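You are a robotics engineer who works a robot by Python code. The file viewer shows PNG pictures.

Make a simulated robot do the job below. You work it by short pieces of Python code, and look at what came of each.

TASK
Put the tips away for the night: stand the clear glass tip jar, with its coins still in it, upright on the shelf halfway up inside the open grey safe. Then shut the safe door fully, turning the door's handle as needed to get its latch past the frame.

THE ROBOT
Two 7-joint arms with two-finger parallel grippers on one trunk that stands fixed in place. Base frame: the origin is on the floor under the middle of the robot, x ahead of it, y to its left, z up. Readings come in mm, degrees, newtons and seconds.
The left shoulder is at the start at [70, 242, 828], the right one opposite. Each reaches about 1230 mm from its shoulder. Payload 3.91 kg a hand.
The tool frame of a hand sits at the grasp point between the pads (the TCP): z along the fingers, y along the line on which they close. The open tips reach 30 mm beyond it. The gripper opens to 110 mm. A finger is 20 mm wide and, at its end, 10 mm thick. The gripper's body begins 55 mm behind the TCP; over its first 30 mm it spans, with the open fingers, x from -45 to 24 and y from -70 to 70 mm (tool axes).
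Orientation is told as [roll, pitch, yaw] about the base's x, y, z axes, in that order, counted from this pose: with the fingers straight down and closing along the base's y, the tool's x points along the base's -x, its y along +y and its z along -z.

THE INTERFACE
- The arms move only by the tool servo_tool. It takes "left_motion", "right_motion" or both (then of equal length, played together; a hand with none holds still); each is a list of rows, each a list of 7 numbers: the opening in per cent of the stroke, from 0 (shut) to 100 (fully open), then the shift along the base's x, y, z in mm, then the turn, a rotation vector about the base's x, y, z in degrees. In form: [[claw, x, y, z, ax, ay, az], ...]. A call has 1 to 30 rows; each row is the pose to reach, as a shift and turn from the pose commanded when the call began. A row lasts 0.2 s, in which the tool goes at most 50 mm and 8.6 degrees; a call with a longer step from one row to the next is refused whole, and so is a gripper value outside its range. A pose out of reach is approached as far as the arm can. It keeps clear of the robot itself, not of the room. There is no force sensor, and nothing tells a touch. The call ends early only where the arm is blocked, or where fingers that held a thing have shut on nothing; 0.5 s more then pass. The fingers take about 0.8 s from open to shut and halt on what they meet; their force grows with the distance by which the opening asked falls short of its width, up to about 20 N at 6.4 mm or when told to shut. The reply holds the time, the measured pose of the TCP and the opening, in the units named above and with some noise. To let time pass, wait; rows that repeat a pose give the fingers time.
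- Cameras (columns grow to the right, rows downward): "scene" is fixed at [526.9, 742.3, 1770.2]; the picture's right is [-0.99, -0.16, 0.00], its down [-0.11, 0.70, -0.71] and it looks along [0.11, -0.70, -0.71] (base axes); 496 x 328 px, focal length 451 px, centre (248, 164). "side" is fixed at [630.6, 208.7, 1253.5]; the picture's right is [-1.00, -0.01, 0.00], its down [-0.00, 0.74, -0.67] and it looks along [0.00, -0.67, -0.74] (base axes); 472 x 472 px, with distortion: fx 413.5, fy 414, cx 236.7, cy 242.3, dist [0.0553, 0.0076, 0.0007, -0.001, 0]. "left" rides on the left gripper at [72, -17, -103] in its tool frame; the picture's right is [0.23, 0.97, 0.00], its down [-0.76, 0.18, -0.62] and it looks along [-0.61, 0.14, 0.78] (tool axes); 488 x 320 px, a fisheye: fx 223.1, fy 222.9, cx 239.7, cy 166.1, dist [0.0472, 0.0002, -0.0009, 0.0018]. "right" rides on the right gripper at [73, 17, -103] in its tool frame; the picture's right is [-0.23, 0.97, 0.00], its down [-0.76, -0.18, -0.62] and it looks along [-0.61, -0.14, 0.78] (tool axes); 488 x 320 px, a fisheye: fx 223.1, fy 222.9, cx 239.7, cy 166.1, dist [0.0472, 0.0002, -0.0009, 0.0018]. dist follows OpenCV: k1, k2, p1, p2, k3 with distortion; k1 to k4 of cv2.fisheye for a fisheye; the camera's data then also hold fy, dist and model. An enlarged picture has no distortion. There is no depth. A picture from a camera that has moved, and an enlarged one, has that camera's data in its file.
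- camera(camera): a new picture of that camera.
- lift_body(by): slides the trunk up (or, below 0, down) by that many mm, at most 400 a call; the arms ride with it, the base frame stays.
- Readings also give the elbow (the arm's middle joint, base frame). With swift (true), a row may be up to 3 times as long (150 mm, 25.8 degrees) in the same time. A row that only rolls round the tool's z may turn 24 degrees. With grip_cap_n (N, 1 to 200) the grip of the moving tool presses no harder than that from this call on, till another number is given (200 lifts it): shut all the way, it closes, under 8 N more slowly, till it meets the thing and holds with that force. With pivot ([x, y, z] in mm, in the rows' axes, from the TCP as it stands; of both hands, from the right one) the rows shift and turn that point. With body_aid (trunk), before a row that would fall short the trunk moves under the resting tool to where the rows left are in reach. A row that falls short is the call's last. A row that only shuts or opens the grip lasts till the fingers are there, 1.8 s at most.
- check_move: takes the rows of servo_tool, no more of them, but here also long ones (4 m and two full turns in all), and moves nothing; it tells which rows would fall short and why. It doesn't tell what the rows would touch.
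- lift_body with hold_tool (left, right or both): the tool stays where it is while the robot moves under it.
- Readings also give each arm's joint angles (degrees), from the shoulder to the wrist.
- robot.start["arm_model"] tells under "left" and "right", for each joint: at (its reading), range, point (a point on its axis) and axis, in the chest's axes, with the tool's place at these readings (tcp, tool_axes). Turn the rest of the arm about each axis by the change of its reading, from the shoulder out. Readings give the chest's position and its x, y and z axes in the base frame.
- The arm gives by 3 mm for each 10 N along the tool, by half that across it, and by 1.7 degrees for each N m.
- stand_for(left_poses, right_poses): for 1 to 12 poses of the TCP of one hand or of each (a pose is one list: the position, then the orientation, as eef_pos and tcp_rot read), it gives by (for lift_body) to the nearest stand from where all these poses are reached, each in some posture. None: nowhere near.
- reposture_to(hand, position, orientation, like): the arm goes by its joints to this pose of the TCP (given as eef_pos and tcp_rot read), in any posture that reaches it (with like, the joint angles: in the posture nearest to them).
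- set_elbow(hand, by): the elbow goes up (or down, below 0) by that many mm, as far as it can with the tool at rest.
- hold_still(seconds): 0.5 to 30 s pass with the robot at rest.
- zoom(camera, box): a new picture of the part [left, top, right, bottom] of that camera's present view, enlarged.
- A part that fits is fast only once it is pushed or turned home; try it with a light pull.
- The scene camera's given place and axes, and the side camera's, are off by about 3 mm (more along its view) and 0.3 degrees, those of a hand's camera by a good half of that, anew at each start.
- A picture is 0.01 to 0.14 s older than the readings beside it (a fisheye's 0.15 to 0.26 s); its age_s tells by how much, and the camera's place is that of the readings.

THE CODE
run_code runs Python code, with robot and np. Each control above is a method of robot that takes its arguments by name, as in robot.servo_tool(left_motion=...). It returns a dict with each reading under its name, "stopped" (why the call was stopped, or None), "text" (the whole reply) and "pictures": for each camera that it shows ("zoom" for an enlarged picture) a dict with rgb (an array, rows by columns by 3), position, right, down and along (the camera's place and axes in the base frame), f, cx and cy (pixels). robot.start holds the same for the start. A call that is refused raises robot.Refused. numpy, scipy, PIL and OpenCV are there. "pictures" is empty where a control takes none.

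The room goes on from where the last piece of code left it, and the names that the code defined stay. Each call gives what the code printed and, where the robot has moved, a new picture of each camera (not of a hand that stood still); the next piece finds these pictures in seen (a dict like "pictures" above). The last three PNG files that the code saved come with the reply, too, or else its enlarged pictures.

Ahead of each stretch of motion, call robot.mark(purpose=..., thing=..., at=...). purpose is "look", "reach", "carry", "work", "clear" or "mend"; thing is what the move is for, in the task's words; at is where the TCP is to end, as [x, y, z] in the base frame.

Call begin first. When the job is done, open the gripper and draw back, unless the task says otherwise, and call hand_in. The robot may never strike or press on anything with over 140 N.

Request:
begin()

```text
The code runs in /workdir/runs/start0.
t: 0.0
left_eef_pos: [871.9, -165.6, 857.8]
left_tcp_rot: [0.1, -0.1, -0.1]
left_grip_width: 109.9
left_joint angles: [90.1, 0.9, -61.2, 64.6, 76.5, -115.5, 60.6]
left_elbow: [609.3, 220.4, 845.0]
right_eef_pos: [427.2, -572.4, 849.5]
right_tcp_rot: [0.4, -0.2, 0.0]
right_grip_width: 109.9
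right_joint angles: [-66.0, 81.6, 97.4, 128.1, 107.2, -115.6, 33.5]
right_elbow: [27.9, -781.1, 814.7]
trunk travel left (down, up): [-273.0, 667.0]
chest position: [7.0, -4.5, 827.5]
chest axes: [[1.0, -0.0002, -0.0078], [0.0002, 1.0, 0.0052], [0.0078, -0.0052, 1.0]]
at 0 s; pictures: scene, right, left, side
```

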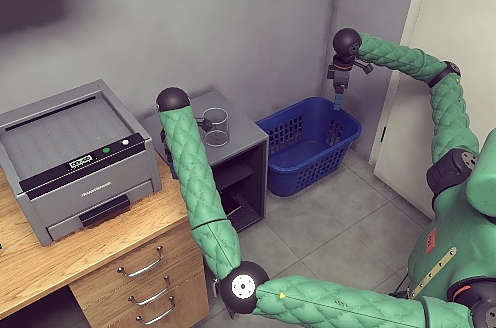

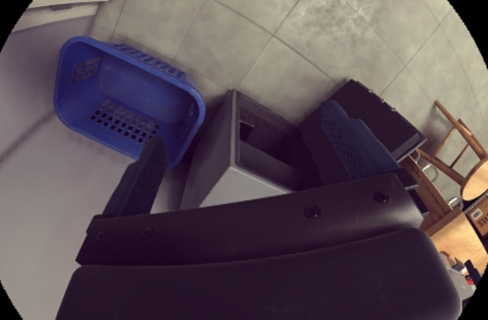

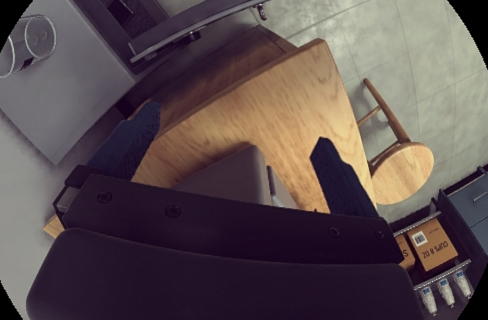

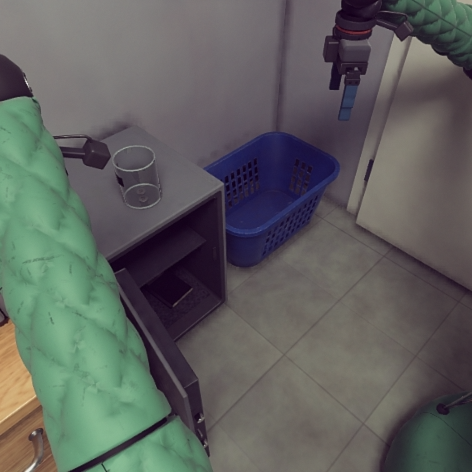

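```python
import pprint
from PIL import Image
print(robot.start.keys())
pprint.pprint(robot.start["arm_model"])
for k,p in robot.start['pictures'].items():
    print(k,{a:b for a,b in p.items() if a!='rgb'})
z1=robot.zoom(camera="side",box=[80,110,260,290])
z2=robot.zoom(camera="side",box=[80,220,260,400])
z3=robot.zoom(camera="side",box=[130,340,260,470])
print(z1['text'])
print({a:b for a,b in z1['pictures']['zoom'].items() if a!='rgb'}, z1['pictures']['zoom']['rgb'].shape)
```

```text
dict_keys(['stopped', 'text', 't', 'left_eef_pos', 'left_tcp_rot', 'left_grip_width', 'left_joint angles', 'left_elbow', 'right_eef_pos', 'right_tcp_rot', 'right_grip_width', 'right_joint angles', 'right_elbow', 'trunk travel left (down, up)', 'chest position', 'chest axes', 'pictures', 'arm_model'])
{'left': {'at': [90.08, 0.88, -61.15, 64.65, 76.54, -115.49, 60.61],
          'axis': [[0.0, -1.0, 0.0052],
                   [-0.0092, 0.0052, 0.9999],
                   [-0.9998, -0.0153, -0.0091],
                   [0.0154, -0.487, -0.8733],
                   [-0.4362, 0.7826, -0.4442],
                   [-0.8714, -0.4905, -0.0084],
                   [-0.0149, 0.0093, 0.9998]],
          'point': [[63.5, 160.2, 0.4],
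                    [63.5, 246.8, -0.1],
                    [225.8, 249.3, 1.4],
                    [604.6, 222.7, 23.0],
                    [707.7, 112.1, 86.5],
                    [855.7, -153.6, 237.3],
                    [856.5, -154.1, 182.3]],
          'range': [[-66.0, 170.0],
                    [-23.0, 147.0],
                    [-147.0, 147.0],
                    [2.0, 144.0],
                    [-164.0, 164.0],
                    [-115.0, 115.0],
                    [-172.0, 172.0]],
          'slides': [False, False, False, False, False, False, False],
          'tcp': [858.6, -155.3, 47.3],
          'tool_axes': [[-0.9999, 0.0002, -0.0149],
                        [0.0004, 1.0, -0.0093],
                        [0.0149, -0.0093, -0.9998]]},
 'right': {'at': [-66.01, 81.63, 97.37, 128.12, 107.15, -115.65, 33.46],
           'axis': [[0.0, -1.0, 0.0052],
                    [-0.4137, 0.0048, 0.9104],
                    [-0.1326, -0.9896, -0.055],
                    [-0.5258, 0.0231, 0.8503],
                    [0.7429, 0.4994, 0.4458],
                    [0.551, -0.8343, 0.0166],
                    [0.0212, -0.0059, -0.9998]],
           'point': [[63.5, -151.5, 2.0],
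                     [63.5, -238.2, 2.5],
                     [42.0, -398.7, -6.4],
                     [23.0, -778.6, -7.9],
                     [157.1, -731.0, 73.7],
                     [409.2, -561.4, 225.1],
                     [410.4, -561.8, 170.1]],
           'range': [[-66.0, 170.0],
                     [-23.0, 147.0],
                     [-147.0, 147.0],
                     [2.0, 144.0],
                     [-164.0, 164.0],
                     [-115.0, 115.0],
                     [-172.0, 172.0]],
           'slides': [False, False, False, False, False, False, False],
           'tcp': [413.3, -562.5, 35.1],
           'tool_axes': [[-0.9998, 0.0001, -0.0212],
                         [0.0002, 1.0, -0.0059],
                         [0.0212, -0.0059, -0.9998]]}}
scene {'position': array([ 526.9,  742.3, 1770.2]), 'right': array([-0.9873, -0.1586,  0.    ]), 'down': array([-0.1122,  0.6982, -0.707 ]), 'along': array([ 0.1121, -0.6981, -0.7072]), 'f': 450.6, 'cx': 248.0, 'cy': 164.0, 'age_s': 0.1}
right {'position': array([ 353.2, -555.2,  952.5]), 'right': array([0.228 , 0.9736, 0.0077]), 'down': array([ 0.7579, -0.1824,  0.6264]), 'along': array([ 0.6112, -0.137 , -0.7795]), 'f': 223.1, 'cx': 239.7, 'cy': 166.1, 'fy': 222.9, 'dist': array([ 0.0472,  0.0002, -0.0009,  0.0018]), 'model': 'fisheye', 'age_s': 0.21}
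left {'position': array([ 800.1, -182.2,  963.9]), 'right': array([-0.2271,  0.9739,  0.003 ]), 'down': array([0.7635, 0.1761, 0.6213]), 'along': array([ 0.6045,  0.1435, -0.7835]), 'f': 223.1, 'cx': 239.7, 'cy': 166.1, 'fy': 222.9, 'dist': array([ 0.0472,  0.0002, -0.0009,  0.0018]), 'model': 'fisheye', 'age_s': 0.169}
side {'position': array([ 630.6,  208.7, 1253.5]), 'right': array([-1.    , -0.0061,  0.    ]), 'down': array([-0.0045,  0.7406, -0.6719]), 'along': array([ 0.0041, -0.6719, -0.7406]), 'f': 413.5, 'cx': 236.7, 'cy': 242.3, 'fy': 414.0, 'dist': array([ 0.0553,  0.0076,  0.0007, -0.001 ,  0.    ]), 'model': 'radial', 'age_s': 0.11}
2.64 times; it has an f, cx and cy of its own
{'position': array([ 630.6,  208.7, 1253.5]), 'right': array([-1.    , -0.0061,  0.    ]), 'down': array([-0.0045,  0.7406, -0.6719]), 'along': array([ 0.0041, -0.6719, -0.7406]), 'f': 1090.0, 'cx': 409.8, 'cy': 346.5, 'age_s': 0.11} (472, 472, 3)
at 0 s; pictures: 002_zoom.png, 003_zoom.png, 004_zoom.png
```

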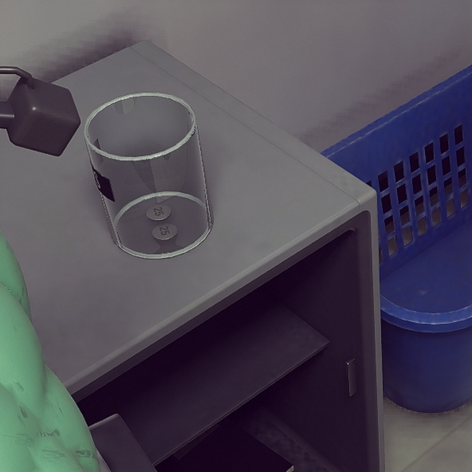

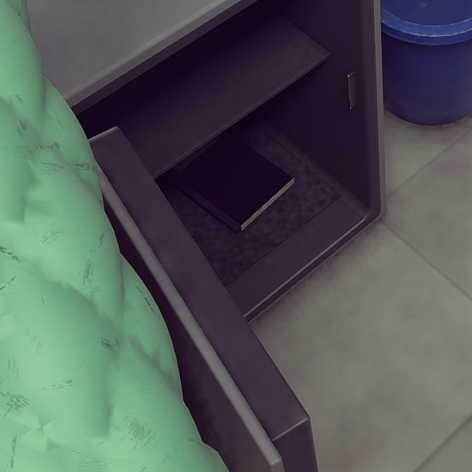

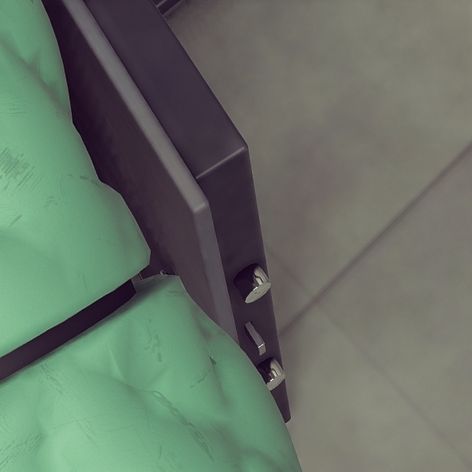

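```python
z4=robot.zoom(camera="scene",box=[150,80,300,240])
z5=robot.zoom(camera="left",box=[90,0,290,110])
z6=robot.zoom(camera="right",box=[170,60,430,230])
```

```text
at 0 s; pictures: 005_zoom.png, 006_zoom.png, 007_zoom.png
```

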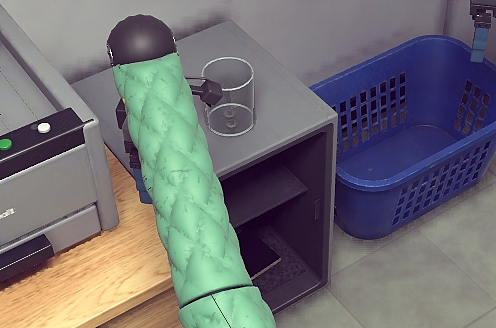

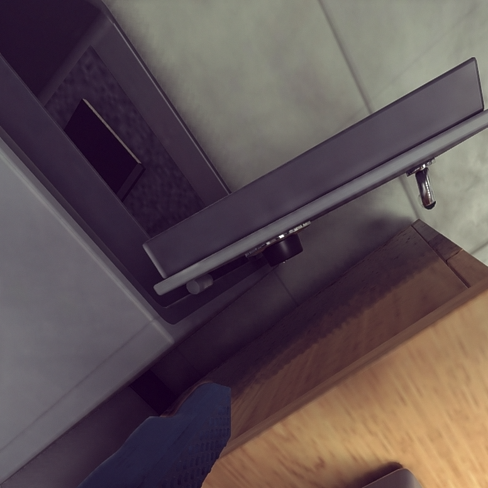

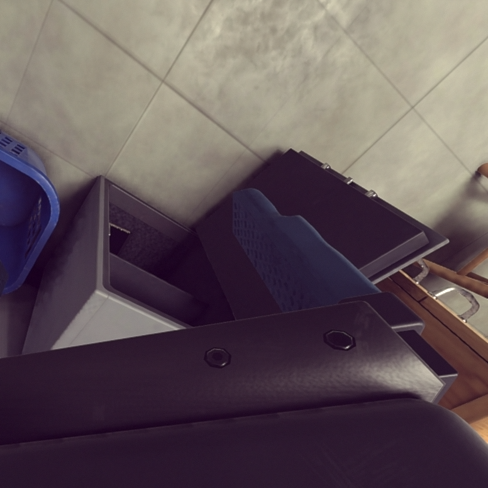

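```python
import cv2
from scipy.spatial.transform import Rotation as Rot
from PIL import Image, ImageDraw
np.set_printoptions(precision=1,suppress=True,linewidth=160)
def P(z): return z['pictures']['zoom']
def ray(p,u,v):
    f=p['f'];fy=p.get('fy',f)
    K=np.array([[f,0,p['cx']],[0,fy,p['cy']],[0,0,1.]])
    pt=np.array([[[u,v]]],float)
    m=p.get('model')
    if m=='fisheye': x,y=cv2.fisheye.undistortPoints(pt,K,np.array(p['dist'],float))[0,0]
    elif m: x,y=cv2.undistortPoints(pt,K,np.array(p['dist'],float))[0,0]
    else: x,y=(u-p['cx'])/f,(v-p['cy'])/fy
    d=x*np.array(p['right'])+y*np.array(p['down'])+np.array(p['along'])
    return np.array(p['position'],float),d/np.linalg.norm(d)
def proj(p,X):
    X=np.atleast_2d(np.array(X,float))-p['position']
    c=np.stack([X@p['right'],X@p['down'],X@p['along']],1)
    f=p['f'];fy=p.get('fy',f);m=p.get('model')
    if m=='fisheye':
        r=np.hypot(c[:,0],c[:,1]);th=np.arctan2(r,c[:,2]);k=p['dist']
        td=th*(1+k[0]*th**2+k[1]*th**4+k[2]*th**6+k[3]*th**8)
        return np.stack([p['cx']+f*td*c[:,0]/r,p['cy']+fy*td*c[:,1]/r],1)
    if m:
        K=np.array([[f,0,p['cx']],[0,fy,p['cy']],[0,0,1.]])
        return cv2.projectPoints(c,np.zeros(3),np.zeros(3),K,np.array(p['dist'],float))[0][:,0]
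    return np.stack([p['cx']+f*c[:,0]/c[:,2],p['cy']+fy*c[:,1]/c[:,2]],1)
def tri(*obs):
    A=np.zeros((3,3));b=np.zeros(3);rs=[]
    for p,u,v in obs:
        o,d=ray(p,u,v);M=np.eye(3)-np.outer(d,d);A+=M;b+=M@o;rs.append((o,M))
    X=np.linalg.solve(A,b)
    return X,np.array([np.linalg.norm(M@(X-o)) for o,M in rs])
def onz(p,u,v,z):
    o,d=ray(p,u,v);return o+d*(z-o[2])/d[2]
def onplane(p,u,v,p0,n):
    o,d=ray(p,u,v);return o+d*((np.array(p0)-o)@n)/(d@n)
def show(p,name,s=2,gamma=0.6,grid=50,pts=None,lines=None):
    im=(255*(p['rgb']/255.)**gamma).astype(np.uint8)
    I=Image.fromarray(im).resize((im.shape[1]*s,im.shape[0]*s),Image.LANCZOS)
    D=ImageDraw.Draw(I)
    if grid:
        for u in range(0,im.shape[1],grid):
            D.text(((u+.5)*s+2,0),str(u),fill=(255,255,0))
            for v in range(0,im.shape[0],grid):
                x,y=(u+.5)*s,(v+.5)*s
                D.line([x-3,y,x+3,y],fill=(255,255,0));D.line([x,y-3,x,y+3],fill=(255,255,0))
        for v in range(0,im.shape[0],grid): D.text((0,(v+.5)*s+2),str(v),fill=(255,255,0))
    if pts is not None:
        for u,v in proj(p,pts):
            x,y=(u+.5)*s,(v+.5)*s;D.ellipse([x-2,y-2,x+2,y+2],outline=(255,0,0))
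    if lines is not None:
        for L in lines:
            L=np.array(L,float)
            Q=np.concatenate([np.linspace(a,b,10) for a,b in zip(L[:-1],L[1:])])
            q=(proj(p,Q)+.5)*s
            D.line([tuple(a) for a in q],fill=(0,255,255))
    I.save(name)
for z in (z1,z2,z3,z4,z5,z6): print({a:b for a,b in P(z).items() if a!='rgb'})
z7=robot.zoom(camera="left",box=[0,0,160,170])
show(P(z1),'a.png');show(P(z5),'b.png');show(P(z7),'c.png')
```

```text
{'position': array([ 630.6,  208.7, 1253.5]), 'right': array([-1., -0.,  0.]), 'down': array([-0. ,  0.7, -0.7]), 'along': array([ 0. , -0.7, -0.7]), 'f': 1090.0, 'cx': 409.8, 'cy': 346.5, 'age_s': 0.11}
{'position': array([ 630.6,  208.7, 1253.5]), 'right': array([-1., -0.,  0.]), 'down': array([-0. ,  0.7, -0.7]), 'along': array([ 0. , -0.7, -0.7]), 'f': 1092.9, 'cx': 410.3, 'cy': 59.0, 'age_s': 0.11}
{'position': array([ 630.6,  208.7, 1253.5]), 'right': array([-1., -0.,  0.]), 'down': array([-0. ,  0.7, -0.7]), 'along': array([ 0. , -0.7, -0.7]), 'f': 1512.4, 'cx': 386.9, 'cy': -349.7, 'age_s': 0.11}
{'position': array([ 526.9,  742.3, 1770.2]), 'right': array([-1. , -0.2,  0. ]), 'down': array([-0.1,  0.7, -0.7]), 'along': array([ 0.1, -0.7, -0.7]), 'f': 923.7, 'cx': 295.1, 'cy': 172.2, 'age_s': 0.1}
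{'position': array([ 800.1, -182.2,  963.9]), 'right': array([-0.2,  1. ,  0. ]), 'down': array([0.8, 0.2, 0.6]), 'along': array([ 0.6,  0.1, -0.8]), 'f': 396.6, 'cx': 379.1, 'cy': 506.0, 'age_s': 0.169}
{'position': array([ 353.2, -555.2,  952.5]), 'right': array([0.2, 1. , 0. ]), 'down': array([ 0.8, -0.2,  0.6]), 'along': array([ 0.6, -0.1, -0.8]), 'f': 318.1, 'cx': 109.6, 'cy': 289.5, 'age_s': 0.21}
at 0 s; pictures: a.png, b.png, c.png
```

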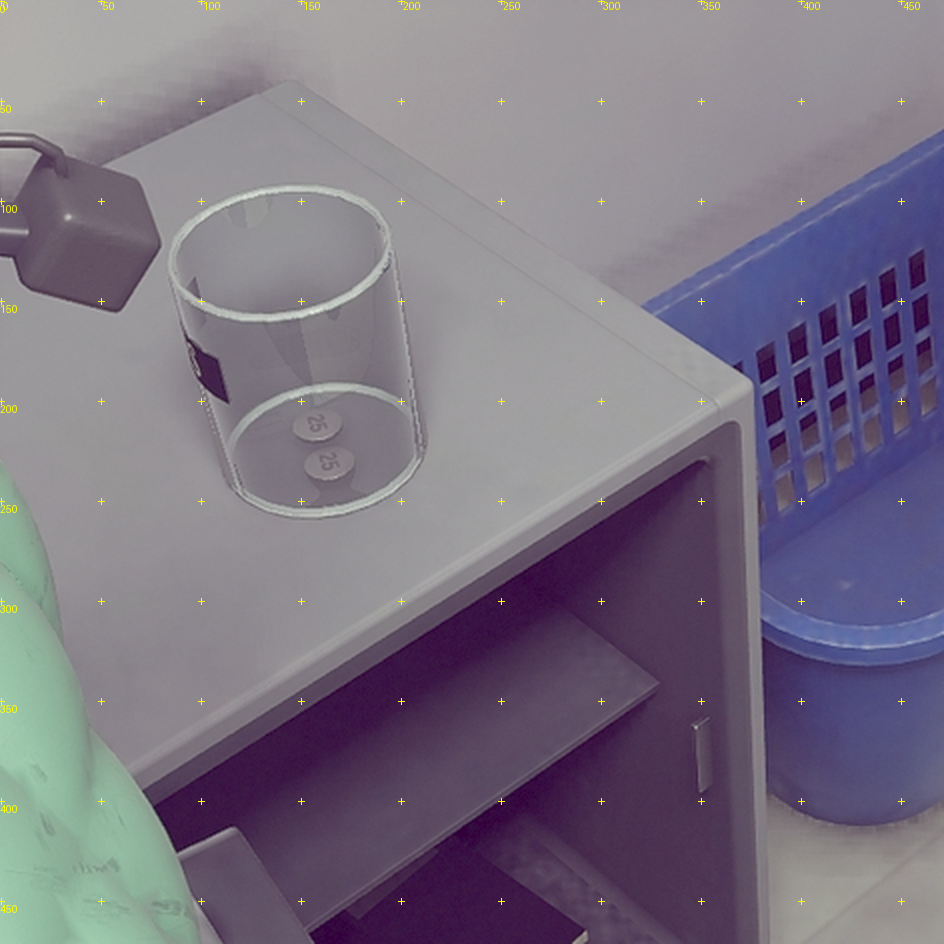

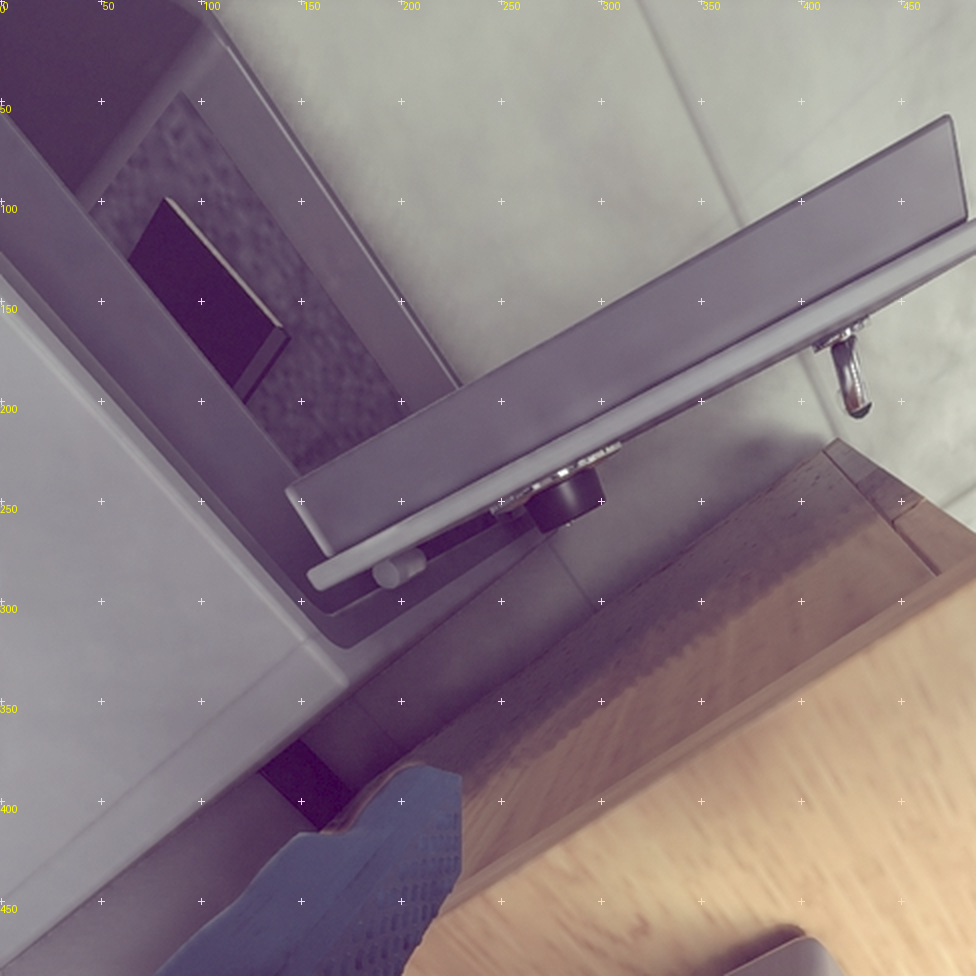

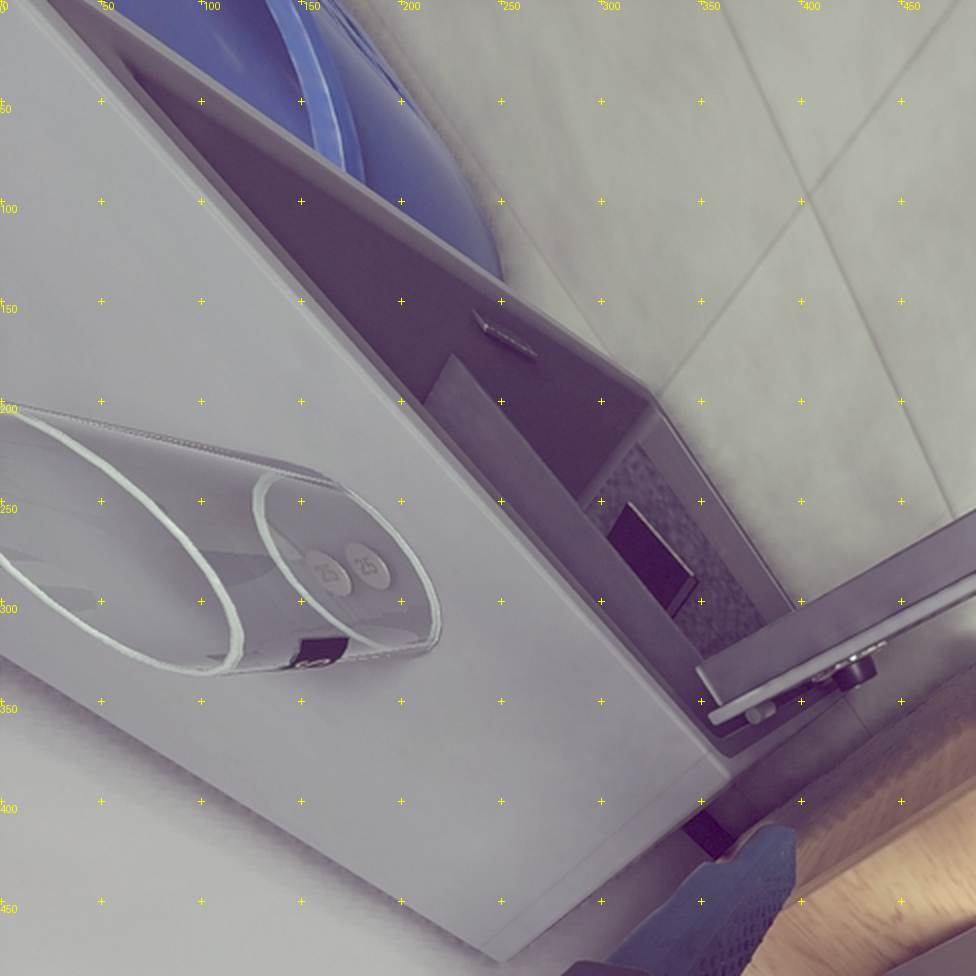

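```python
show(P(z2),'a.png');show(P(z3),'b.png');show(P(z6),'c.png')
```

```text
at 0 s; pictures: a.png, b.png, c.png
```

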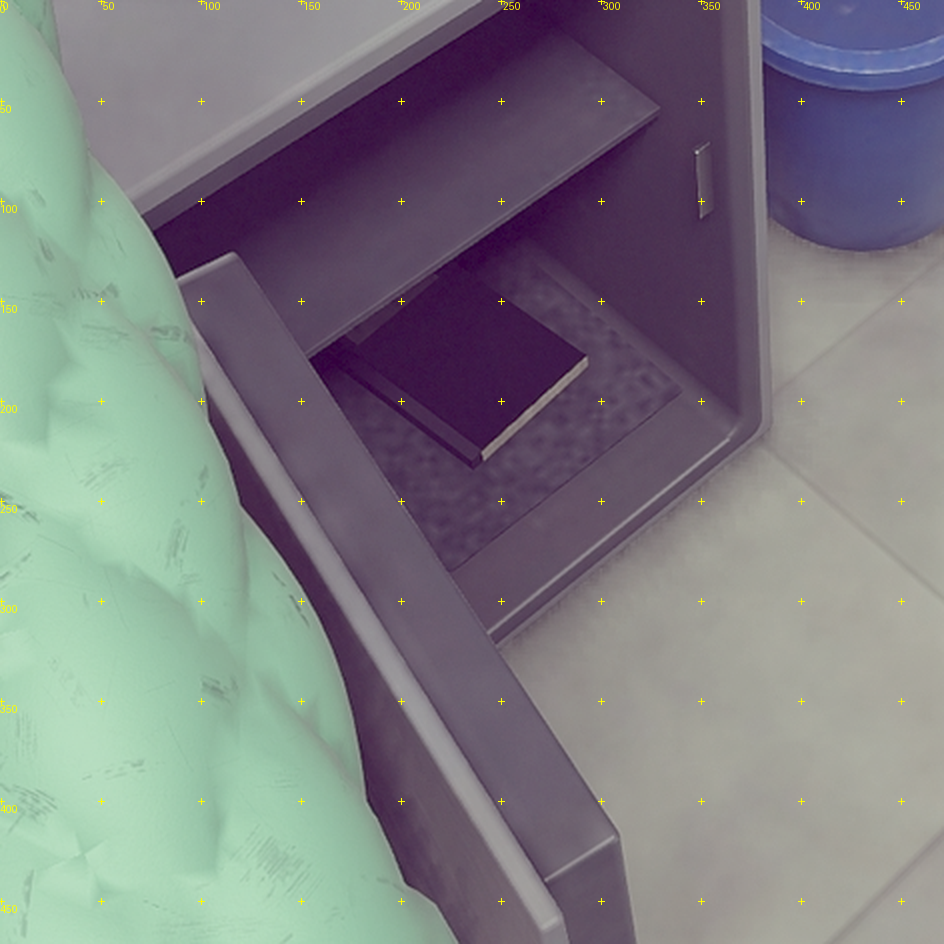

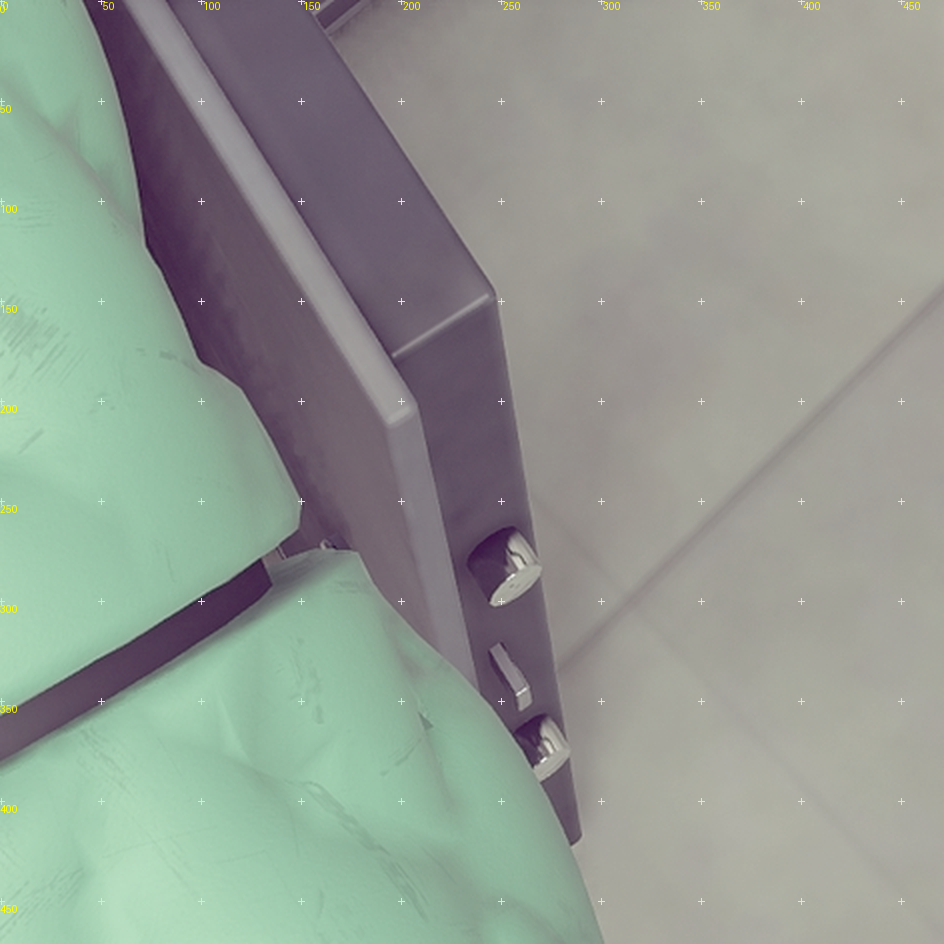

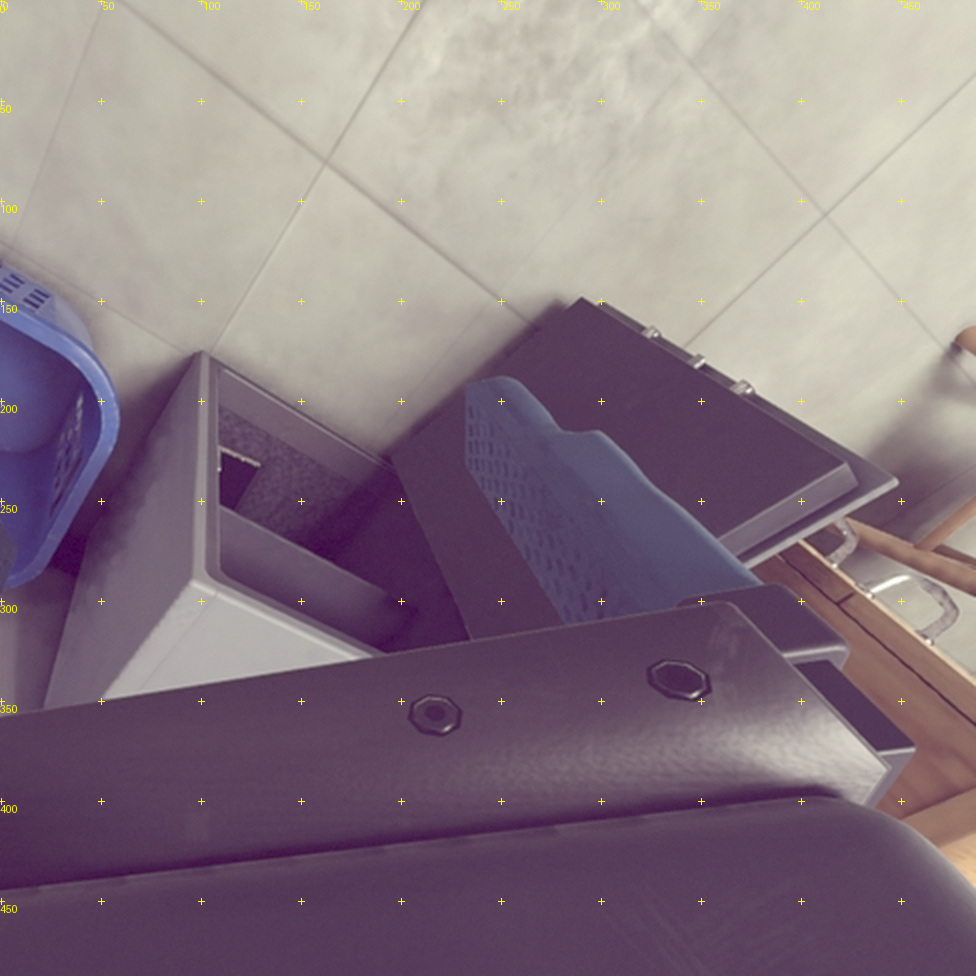

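```python
Z1,Z2,Z3,Z4,Z5,Z6,Z7=[P(z) for z in (z1,z2,z3,z4,z5,z6,z7)]
def h(x,y): return (x/2-.5,y/2-.5)
T={}
T['top front far']=tri((Z1,*h(750,382)),(Z4,337,114),(Z6,*h(197,586)))
T['top back far']=tri((Z1,*h(292,80)),(Z4,229,19))
T['bot front far']=tri((Z2,*h(770,428)),(Z4,328,286),(Z6,*h(203,351)))
T['shelf corner']=tri((Z1,*h(659,684)),(Z4,308,188),(Z7,*h(453,355)))
T['coin1']=tri((Z1,*h(329,463)),(Z7,*h(367,566)),(Z4,231,125))
T['coin2']=tri((Z1,*h(317,424)),(Z7,*h(328,573)),(Z4,229,114))
T['door in top hinge']=tri((Z2,*h(235,253)),(Z5,*h(286,490)))
T['door in top free']=tri((Z2,*h(618,833)),(Z5,*h(949,115)),(Z6,*h(846,463)))
T['door mid top free']=tri((Z2,*h(546,881)),(Z5,*h(966,219)),(Z6,*h(858,484)))
T['door plate free']=tri((Z3,*h(402,415)),(Z6,*h(896,482)))
T['door in bot free']=tri((Z3,*h(581,838)),(Z6,*h(582,297)))
T['bolt1']=tri((Z3,*h(517,586)),(Z6,*h(747,384)))
T['bolt2']=tri((Z3,*h(551,763)),(Z6,*h(655,329)))
T['latch']=tri((Z3,*h(522,698)),(Z6,*h(700,357)))
T['book']=tri((Z2,*h(587,357)),(Z5,*h(166,198)))
T['book2']=tri((Z2,*h(481,455)),(Z5,*h(279,327)),(Z6,*h(261,465)))
T['strike top']=tri((Z1,*h(700,724)),(Z7,*h(480,322)))
for k,v in T.items(): print(k,*v)
zt=T['top front far'][0][2]
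print(onz(Z5,*h(350,684),zt),onz(Z7,*h(502,963),zt))
```

```text
top front far [ 669.  -644.5  546.8] [2.3 5.1 3.5]
top back far [ 946.7 -921.   546.1] [2.5 2.5]
bot front far [ 671.  -648.8  -14.1] [2.3 3.5 1.6]
shelf corner [ 729.6 -685.5  278.9] [4.9 2.8 2.8]
coin1 [ 874.4 -597.3  532.7] [3.8 4.4 5.4]
coin2 [ 882.1 -615.6  543.5] [3.2 4.1 4.6]
door in top hinge [ 894.5 -400.2  492.3] [1.2 1.2]
door in top free [ 703.9 -126.3  506.1] [1.4 1.5 1. ]
door mid top free [ 728.5 -108.7  505. ] [0.9 1.2 1.2]
door plate free [724.4 -89.  515.3] [0.1 0.1]
door in bot free [ 704.2 -123.1   37.4] [0.5 0.5]
bolt1 [ 706.5 -104.5  351.8] [1.1 1.1]
bolt2 [ 705.6 -105.   186.1] [1.2 1.2]
latch [710.3 -99.9 268.3] [0.6 0.6]
book [ 795.7 -683.6   27.3] [3. 3.]
book2 [ 858.8 -599.6   32.5] [3.1 3.8 2. ]
strike top [ 705.  -643.9  291.2] [3.4 3.4]
[ 962.1 -355.   546.8] [1241.8 -636.5  546.8]
at 0 s; pictures: none, as the robot has not moved
```

```python
z8=robot.zoom(camera="left",box=[235,0,290,40])
z9=robot.zoom(camera="side",box=[300,0,430,130])
z10=robot.zoom(camera="scene",box=[300,20,400,120])
Z8,Z9,Z10=P(z8),P(z9),P(z10)
show(Z8,'a.png');show(Z9,'b.png');show(Z10,'c.png')
```

```text
at 0 s; pictures: a.png, b.png, c.png
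```

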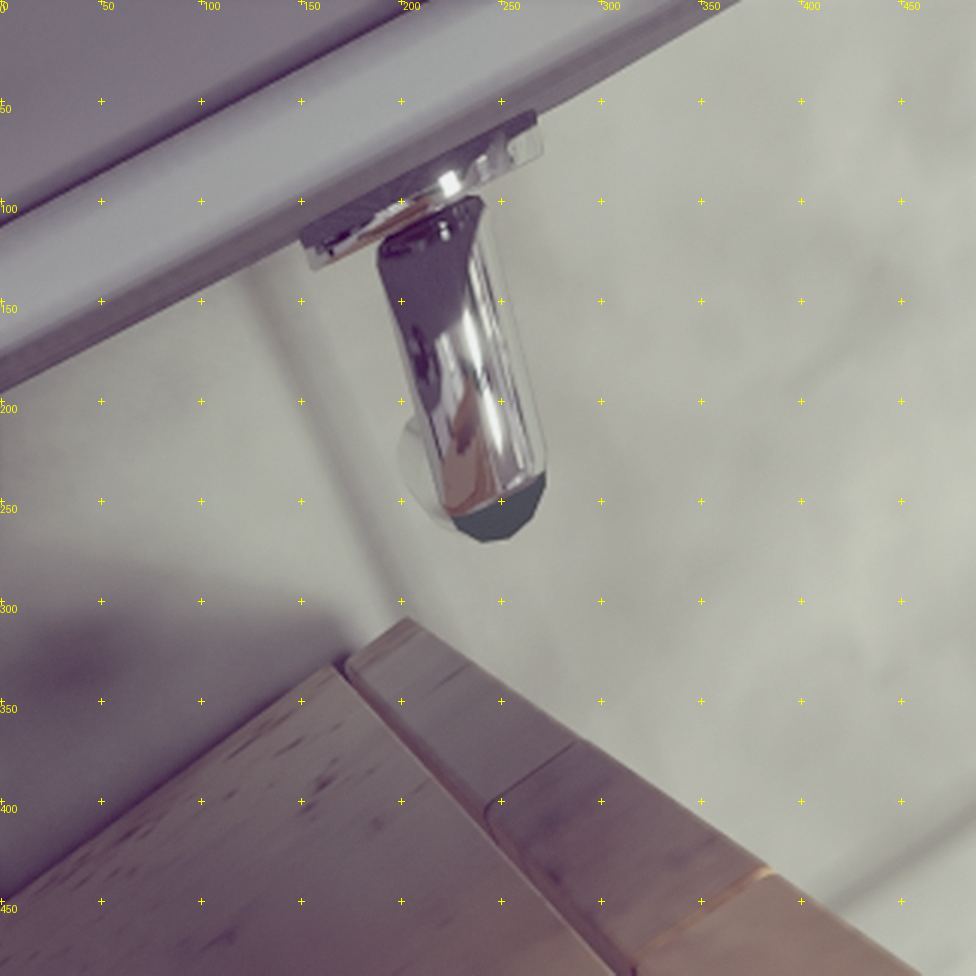

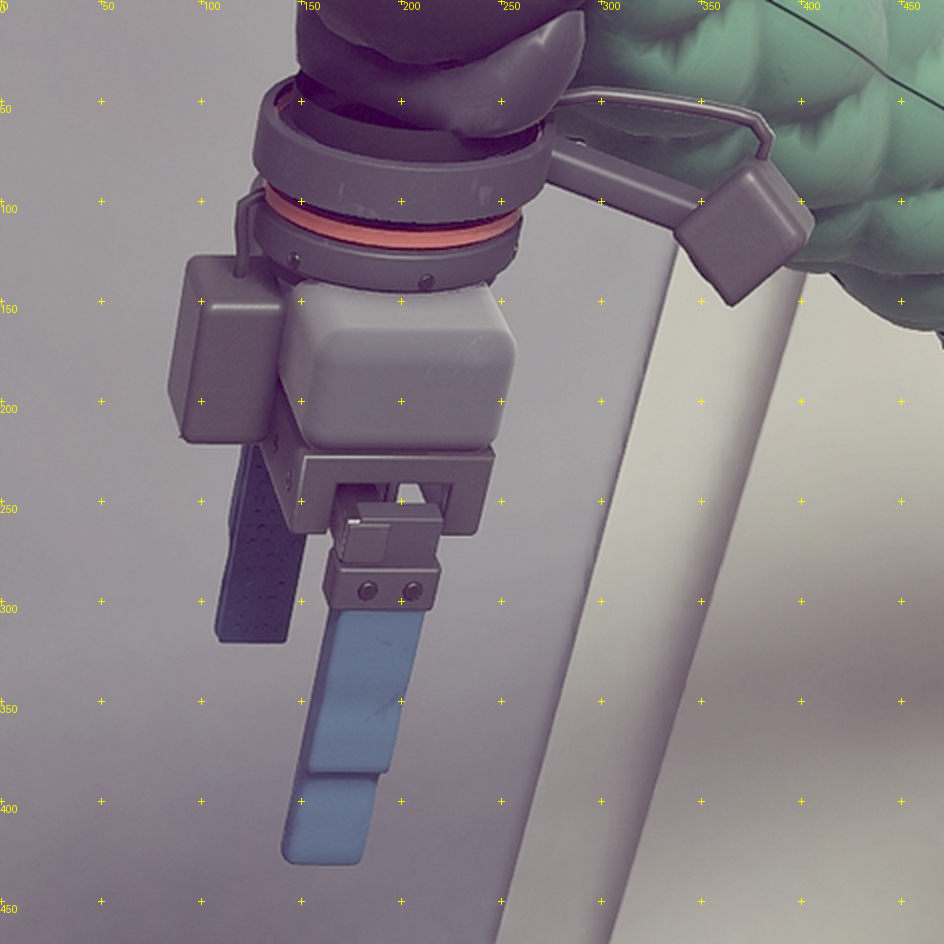

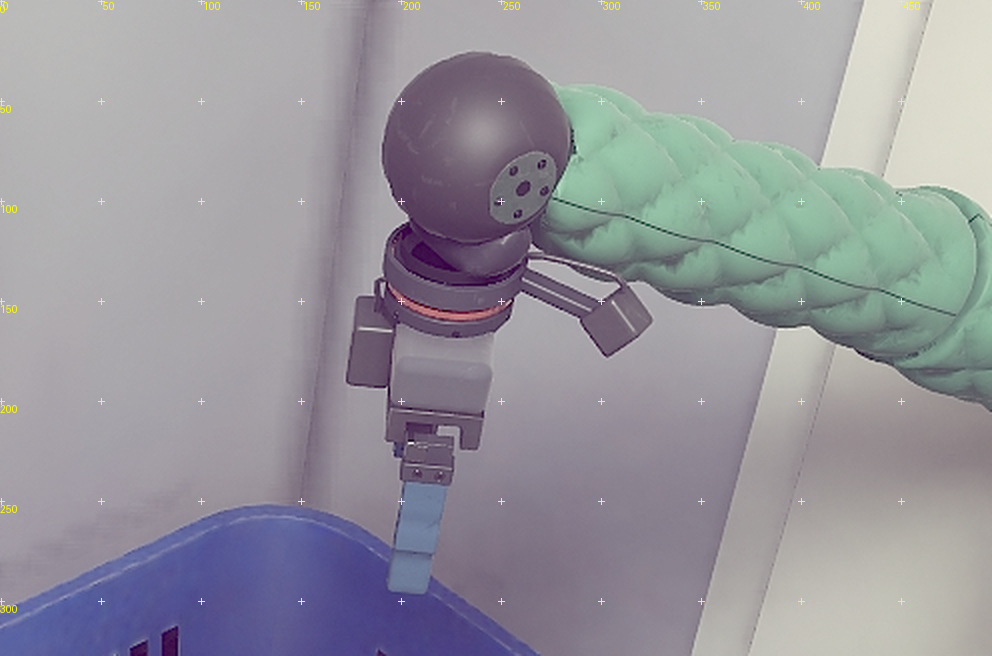

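```python
z11=robot.zoom(camera="scene",box=[195,100,240,152])
z12=robot.zoom(camera="side",box=[98,138,178,218])
z13=robot.zoom(camera="scene",box=[205,120,285,235])
Z11,Z12,Z13=P(z11),P(z12),P(z13)
show(Z11,'a.png');show(Z12,'b.png');show(Z13,'c.png')
```

```text
at 0 s; pictures: a.png, b.png, c.png
```

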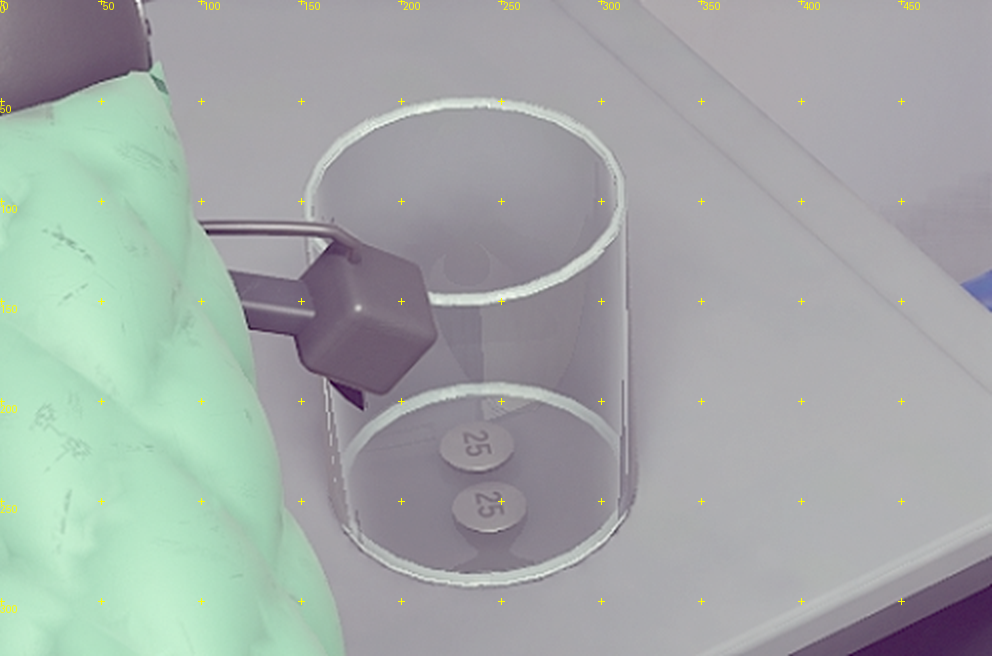

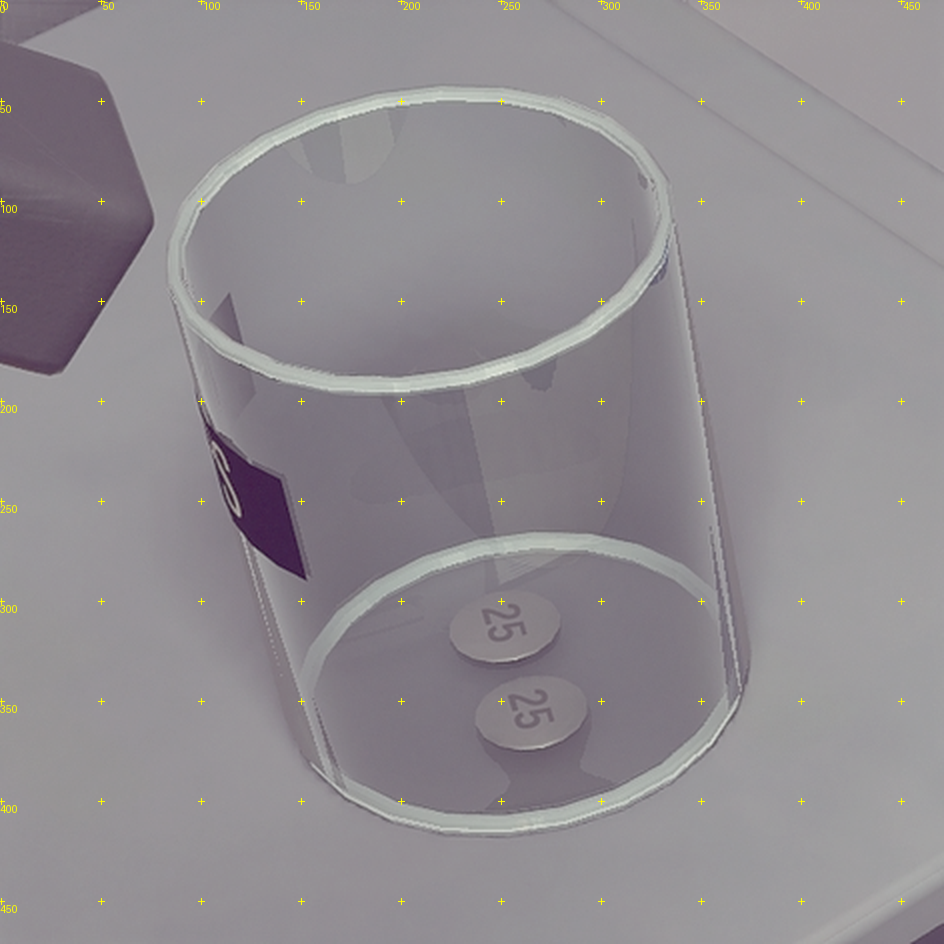

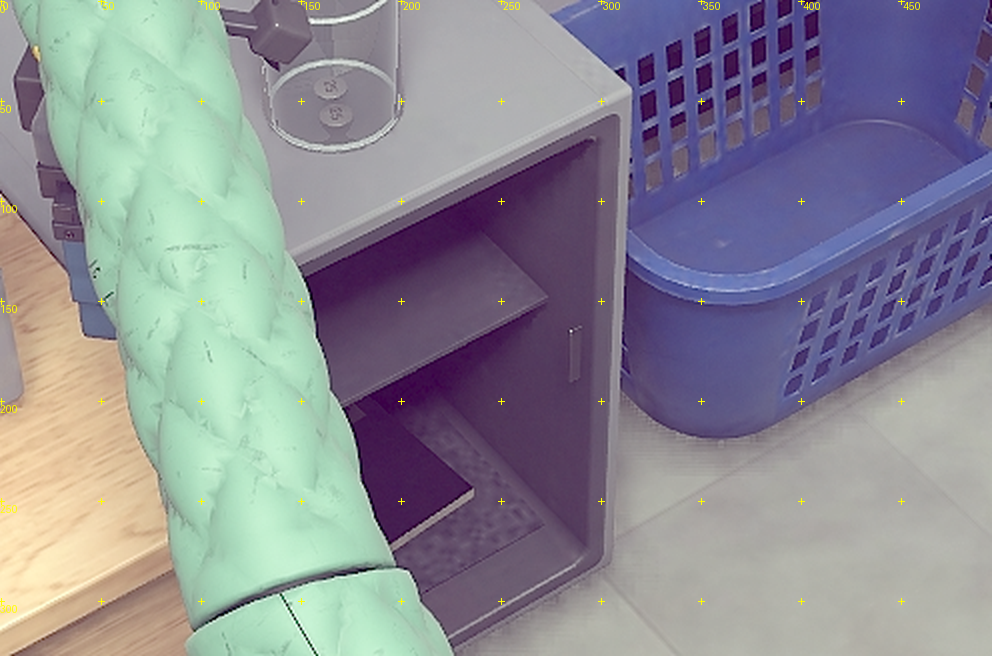

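```python
from scipy.optimize import least_squares
R0=np.diag([-1.,1,-1])
def rpy2R(r): return Rot.from_euler('xyz',r,degrees=True).as_matrix()@R0
def R2rpy(R): return Rot.from_matrix(R@R0.T).as_euler('xyz',degrees=True)
S=robot.start
def camid(p):
    q=p['position']
    for i,k in enumerate(['scene','side','left','right']):
        if np.linalg.norm(q-S['pictures'][k]['position'])<5: return i
def corr(p,c):
    q=dict(p);R=Rot.from_rotvec(c[3:],degrees=True).as_matrix()
    q['position']=p['position']+c[:3]
    for k in ('right','down','along'): q[k]=R@p[k]
    return q
OBS={
'tff':[(Z1,*h(750,382)),(Z13,*h(629,94)),(Z6,*h(197,586))],
'tbf':[(Z1,*h(292,80)),(Z4,229,19)],
'bff':[(Z2,*h(770,428)),(Z13,*h(609,563)),(Z6,*h(203,351))],
'shelf':[(Z1,*h(659,684)),(Z13,*h(548,298)),(Z7,*h(453,355))],
'coin1':[(Z12,*h(531,711)),(Z7,*h(367,566)),(Z11,*h(489,505))],
'coin2':[(Z12,*h(505,625)),(Z7,*h(328,573)),(Z11,*h(476,445))],
'dith':[(Z2,*h(235,253)),(Z5,*h(286,490))],
'ditf':[(Z2,*h(618,833)),(Z5,*h(949,115)),(Z6,*h(846,463))],
'dmtf':[(Z2,*h(546,881)),(Z5,*h(966,219)),(Z6,*h(858,484))],
'dpf':[(Z3,*h(402,415)),(Z6,*h(896,482))],
'dibf':[(Z3,*h(581,838)),(Z6,*h(582,297))],
'bolt1':[(Z3,*h(517,586)),(Z6,*h(747,384))],
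'bolt2':[(Z3,*h(551,763)),(Z6,*h(655,329))],
'latch':[(Z3,*h(522,698)),(Z6,*h(700,357))],
'book':[(Z2,*h(587,357)),(Z5,*h(166,198)),(Z13,*h(473,489))],
'book2':[(Z2,*h(481,455)),(Z5,*h(279,327)),(Z6,*h(261,465))],
'strike':[(Z1,*h(700,724)),(Z7,*h(480,322)),(Z13,*h(574,329))],
'mat':[(Z2,*h(683,391)),(Z5,*h(181,91)),(Z13,*h(543,526))],
'tileX':[(S['pictures']['side'],284,354),(Z6,*h(327,163)),(Z7,*h(810,194))],
}
Rr=rpy2R(S['right_tcp_rot']);pr=np.array(S['right_eef_pos'])
KN=[(Z9,h(321,864),pr+Rr@[0,65,30]),(Z9,h(253,643),pr+Rr@[0,-55,30]),(Z10,h(408,593),pr+Rr@[0,65,30])]
for p,uv,X in KN: print(uv,proj(p,X))
names=list(OBS)
x0=np.concatenate([np.zeros(24)]+[tri(*OBS[n])[0] for n in names])
def res(x):
    C=x[:24].reshape(4,6);X=dict(zip(names,x[24:].reshape(-1,3)));r=[]
    for i in range(4):
        r+=list(C[i,:3]/(3 if i<2 else 2))+list(C[i,3:]/(.3 if i<2 else .3))
    for n in names:
        for p,u,v in OBS[n]:
            o,d=ray(corr(p,C[camid(p)]),u,v)
            e=(X[n]-o)-d*((X[n]-o)@d); r+=list(e/(0.6 if n in('coin1','coin2','shelf','book') else 1.5))
    for p,uv,Xk in KN:
        o,d=ray(corr(p,C[camid(p)]),*uv);r+=list(((Xk-o)-d*((Xk-o)@d))/1.5)
    r+=[X['tileX'][2]/1,(X['bff'][2]-2)/3,(X['coin1'][2]-X['coin2'][2])/.5,(X['dith'][2]-X['ditf'][2])/1.5,(X['dmtf'][2]-X['ditf'][2])/1.5,(X['tff'][2]-X['tbf'][2])/2,(X['coin1'][2]-X['tff'][2]-7)/3]
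    r+=list((X['tff']-X['bff'])[:2]/2)+list((X['ditf']-X['dibf'])[:2]/2)
    return np.array(r)
sol=least_squares(res,x0)
CC=sol.x[:24].reshape(4,6);X=dict(zip(names,sol.x[24:].reshape(-1,3)))
print(sol.cost);print(np.round(CC,2).tolist())
for n in names: print(n,X[n])
def C(p):
    i=camid(p)
    return p if i is None else corr(p,CC[i])
```

```text
(160.0, 431.5) [[165.  424.4]]
(126.0, 321.0) [[129.9 313.8]]
(203.5, 296.0) [[199.2 289.7]]
9.053151520861006
[[0.97, -1.23, 1.27, -0.13, 0.02, 0.18], [-0.41, 1.74, 1.86, -0.22, -0.04, -0.08], [-0.11, 0.25, -1.38, -0.01, -0.11, 0.06], [-0.4, -0.37, -0.79, -0.05, -0.18, -0.11]]
tff [ 670.9 -647.4  548.2]
tbf [ 950.5 -929.2  547.9]
bff [ 670.5 -648.5    1.1]
shelf [ 731.5 -674.1  296.4]
coin1 [ 871.2 -580.4  554.7]
coin2 [ 881.4 -608.4  554.7]
dith [ 891.4 -393.2  506.7]
ditf [ 704.8 -127.6  506.7]
dmtf [ 729.2 -110.3  506.4]
dpf [724.8 -91.4 516.3]
dibf [ 704.9 -126.6   41.5]
bolt1 [ 707.  -107.1  353.6]
bolt2 [ 706.3 -108.   188.8]
latch [ 710.9 -102.8  270.5]
book [ 795.5 -676.5   43.7]
book2 [ 859.4 -600.8   36.4]
strike [ 705.7 -641.7  297.7]
mat [ 730.  -660.5   26.4]
tileX [ 477.8 -439.8    0.3]
at 0 s; pictures: none, as the robot has not moved
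```

```python
zt=548.
def circ(Q):
    Q=np.array(Q)[:,:2];A=np.c_[2*Q,np.ones(len(Q))];s=np.linalg.lstsq(A,(Q**2).sum(1),rcond=None)[0]
    r=np.sqrt(s[2]+s[0]**2+s[1]**2);return s[:2],round(r,1),round(np.std(np.linalg.norm(Q-s[:2],axis=1)),2)
rim12=[(167,260),(178,210),(240,143),(330,103),(450,85),(560,98),(640,143),(672,210),(640,295),(560,355),(400,394),(280,382),(200,340)]
rim11=[(304,203),(330,147),(400,107),(470,97),(560,115),(612,160),(626,203),(600,258),(540,293),(460,306)]
rim7=[(30,409),(100,453),(170,516),(225,583),(244,640),(230,668),(190,674),(120,652),(50,607),(0,567)]
for z in (660,665,670,675,680):
    print(z,[circ([onz(C(p),*h(*q),z) for q in pts]) for p,pts in ((Z12,rim12),(Z11,rim11),(Z7,rim7))])
base12=[(301,750),(345,798),(410,828),(490,837),(590,820),(680,775),(740,705),(751,660)]
print(circ([onz(C(Z12),*h(*q),zt+1) for q in base12]))
tfn=onz(C(Z5),*h(350,684),zt);tbn=onz(C(Z7),*h(502,963),zt)
print(tfn,tbn)
for a,b in((X['tff'],tfn),(X['tbf'],tbn),(X['tff'],X['tbf']),(tfn,tbn),(X['dith'],X['ditf'])):
    d=b-a;print(np.degrees(np.arctan2(d[1],d[0])),np.linalg.norm(d))
print('hinge',[onz(C(Z5),*h(388,574),z) for z in (500,470,440)])
print('plate',onz(C(Z5),*h(307,571),517),onz(C(Z5),*h(318,590),517))
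print('rose',onz(C(Z8),*h(420,175),271),'end',onz(C(Z8),*h(500,497),271),onz(C(Z8),*h(510,538),271),[onz(C(Z8),*h(447,460),z) for z in (200,170,140)])
print('desk corner floor',onz(C(Z8),*h(408,618),50),onz(C(Z8),*h(335,665),0))
```

```text
660 [(array([ 880.2, -605.9]), np.float64(51.6), np.float64(0.74)), (array([ 878.9, -603.8]), np.float64(51.0), np.float64(0.85)), (array([ 876.7, -606.6]), np.float64(53.3), np.float64(0.67))]
665 [(array([ 878.1, -599.1]), np.float64(51.2), np.float64(0.74)), (array([ 877.3, -597.7]), np.float64(50.7), np.float64(0.85)), (array([ 875.5, -599.5]), np.float64(52.4), np.float64(0.66))]
670 [(array([ 876. , -592.2]), np.float64(50.7), np.float64(0.73)), (array([ 875.7, -591.7]), np.float64(50.5), np.float64(0.85)), (array([ 874.2, -592.5]), np.float64(51.5), np.float64(0.65))]
675 [(array([ 873.9, -585.4]), np.float64(50.3), np.float64(0.72)), (array([ 874.1, -585.6]), np.float64(50.3), np.float64(0.84)), (array([ 872.9, -585.5]), np.float64(50.7), np.float64(0.64))]
680 [(array([ 871.8, -578.5]), np.float64(49.9), np.float64(0.72)), (array([ 872.6, -579.6]), np.float64(50.0), np.float64(0.84)), (array([ 871.7, -578.5]), np.float64(49.8), np.float64(0.62))]
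(array([ 876.7, -596.4]), np.float64(49.3), np.float64(0.24))
[ 962.1 -353.7  548. ] [1241.4 -634.1  548. ]
45.238288303133984 413.55387885897966
45.40907440206138 414.321423578399
-45.22728364607141 396.96338188655966
-45.11786977129886 395.7228348601712
125.08620534940687 324.6507567770382
hinge [array([ 919.2, -349.9,  500. ]), array([ 927. , -360.8,  470. ]), array([ 934.7, -371.7,  440. ])]
plate [ 922.6 -382.8  517. ] [ 930.3 -378.4  517. ]
rose [ 761.3 -133.5  271. ] end [ 797.7 -108.3  271. ] [ 802.6 -105.   271. ] [array([ 794.5, -112. ,  200. ]), array([ 794.3, -109.2,  170. ]), array([ 794.1, -106.5,  140. ])]
desk corner floor [822.6 -98.4  50. ] [ 836.6 -108.3    0. ]
at 0 s; pictures: none, as the robot has not moved
```

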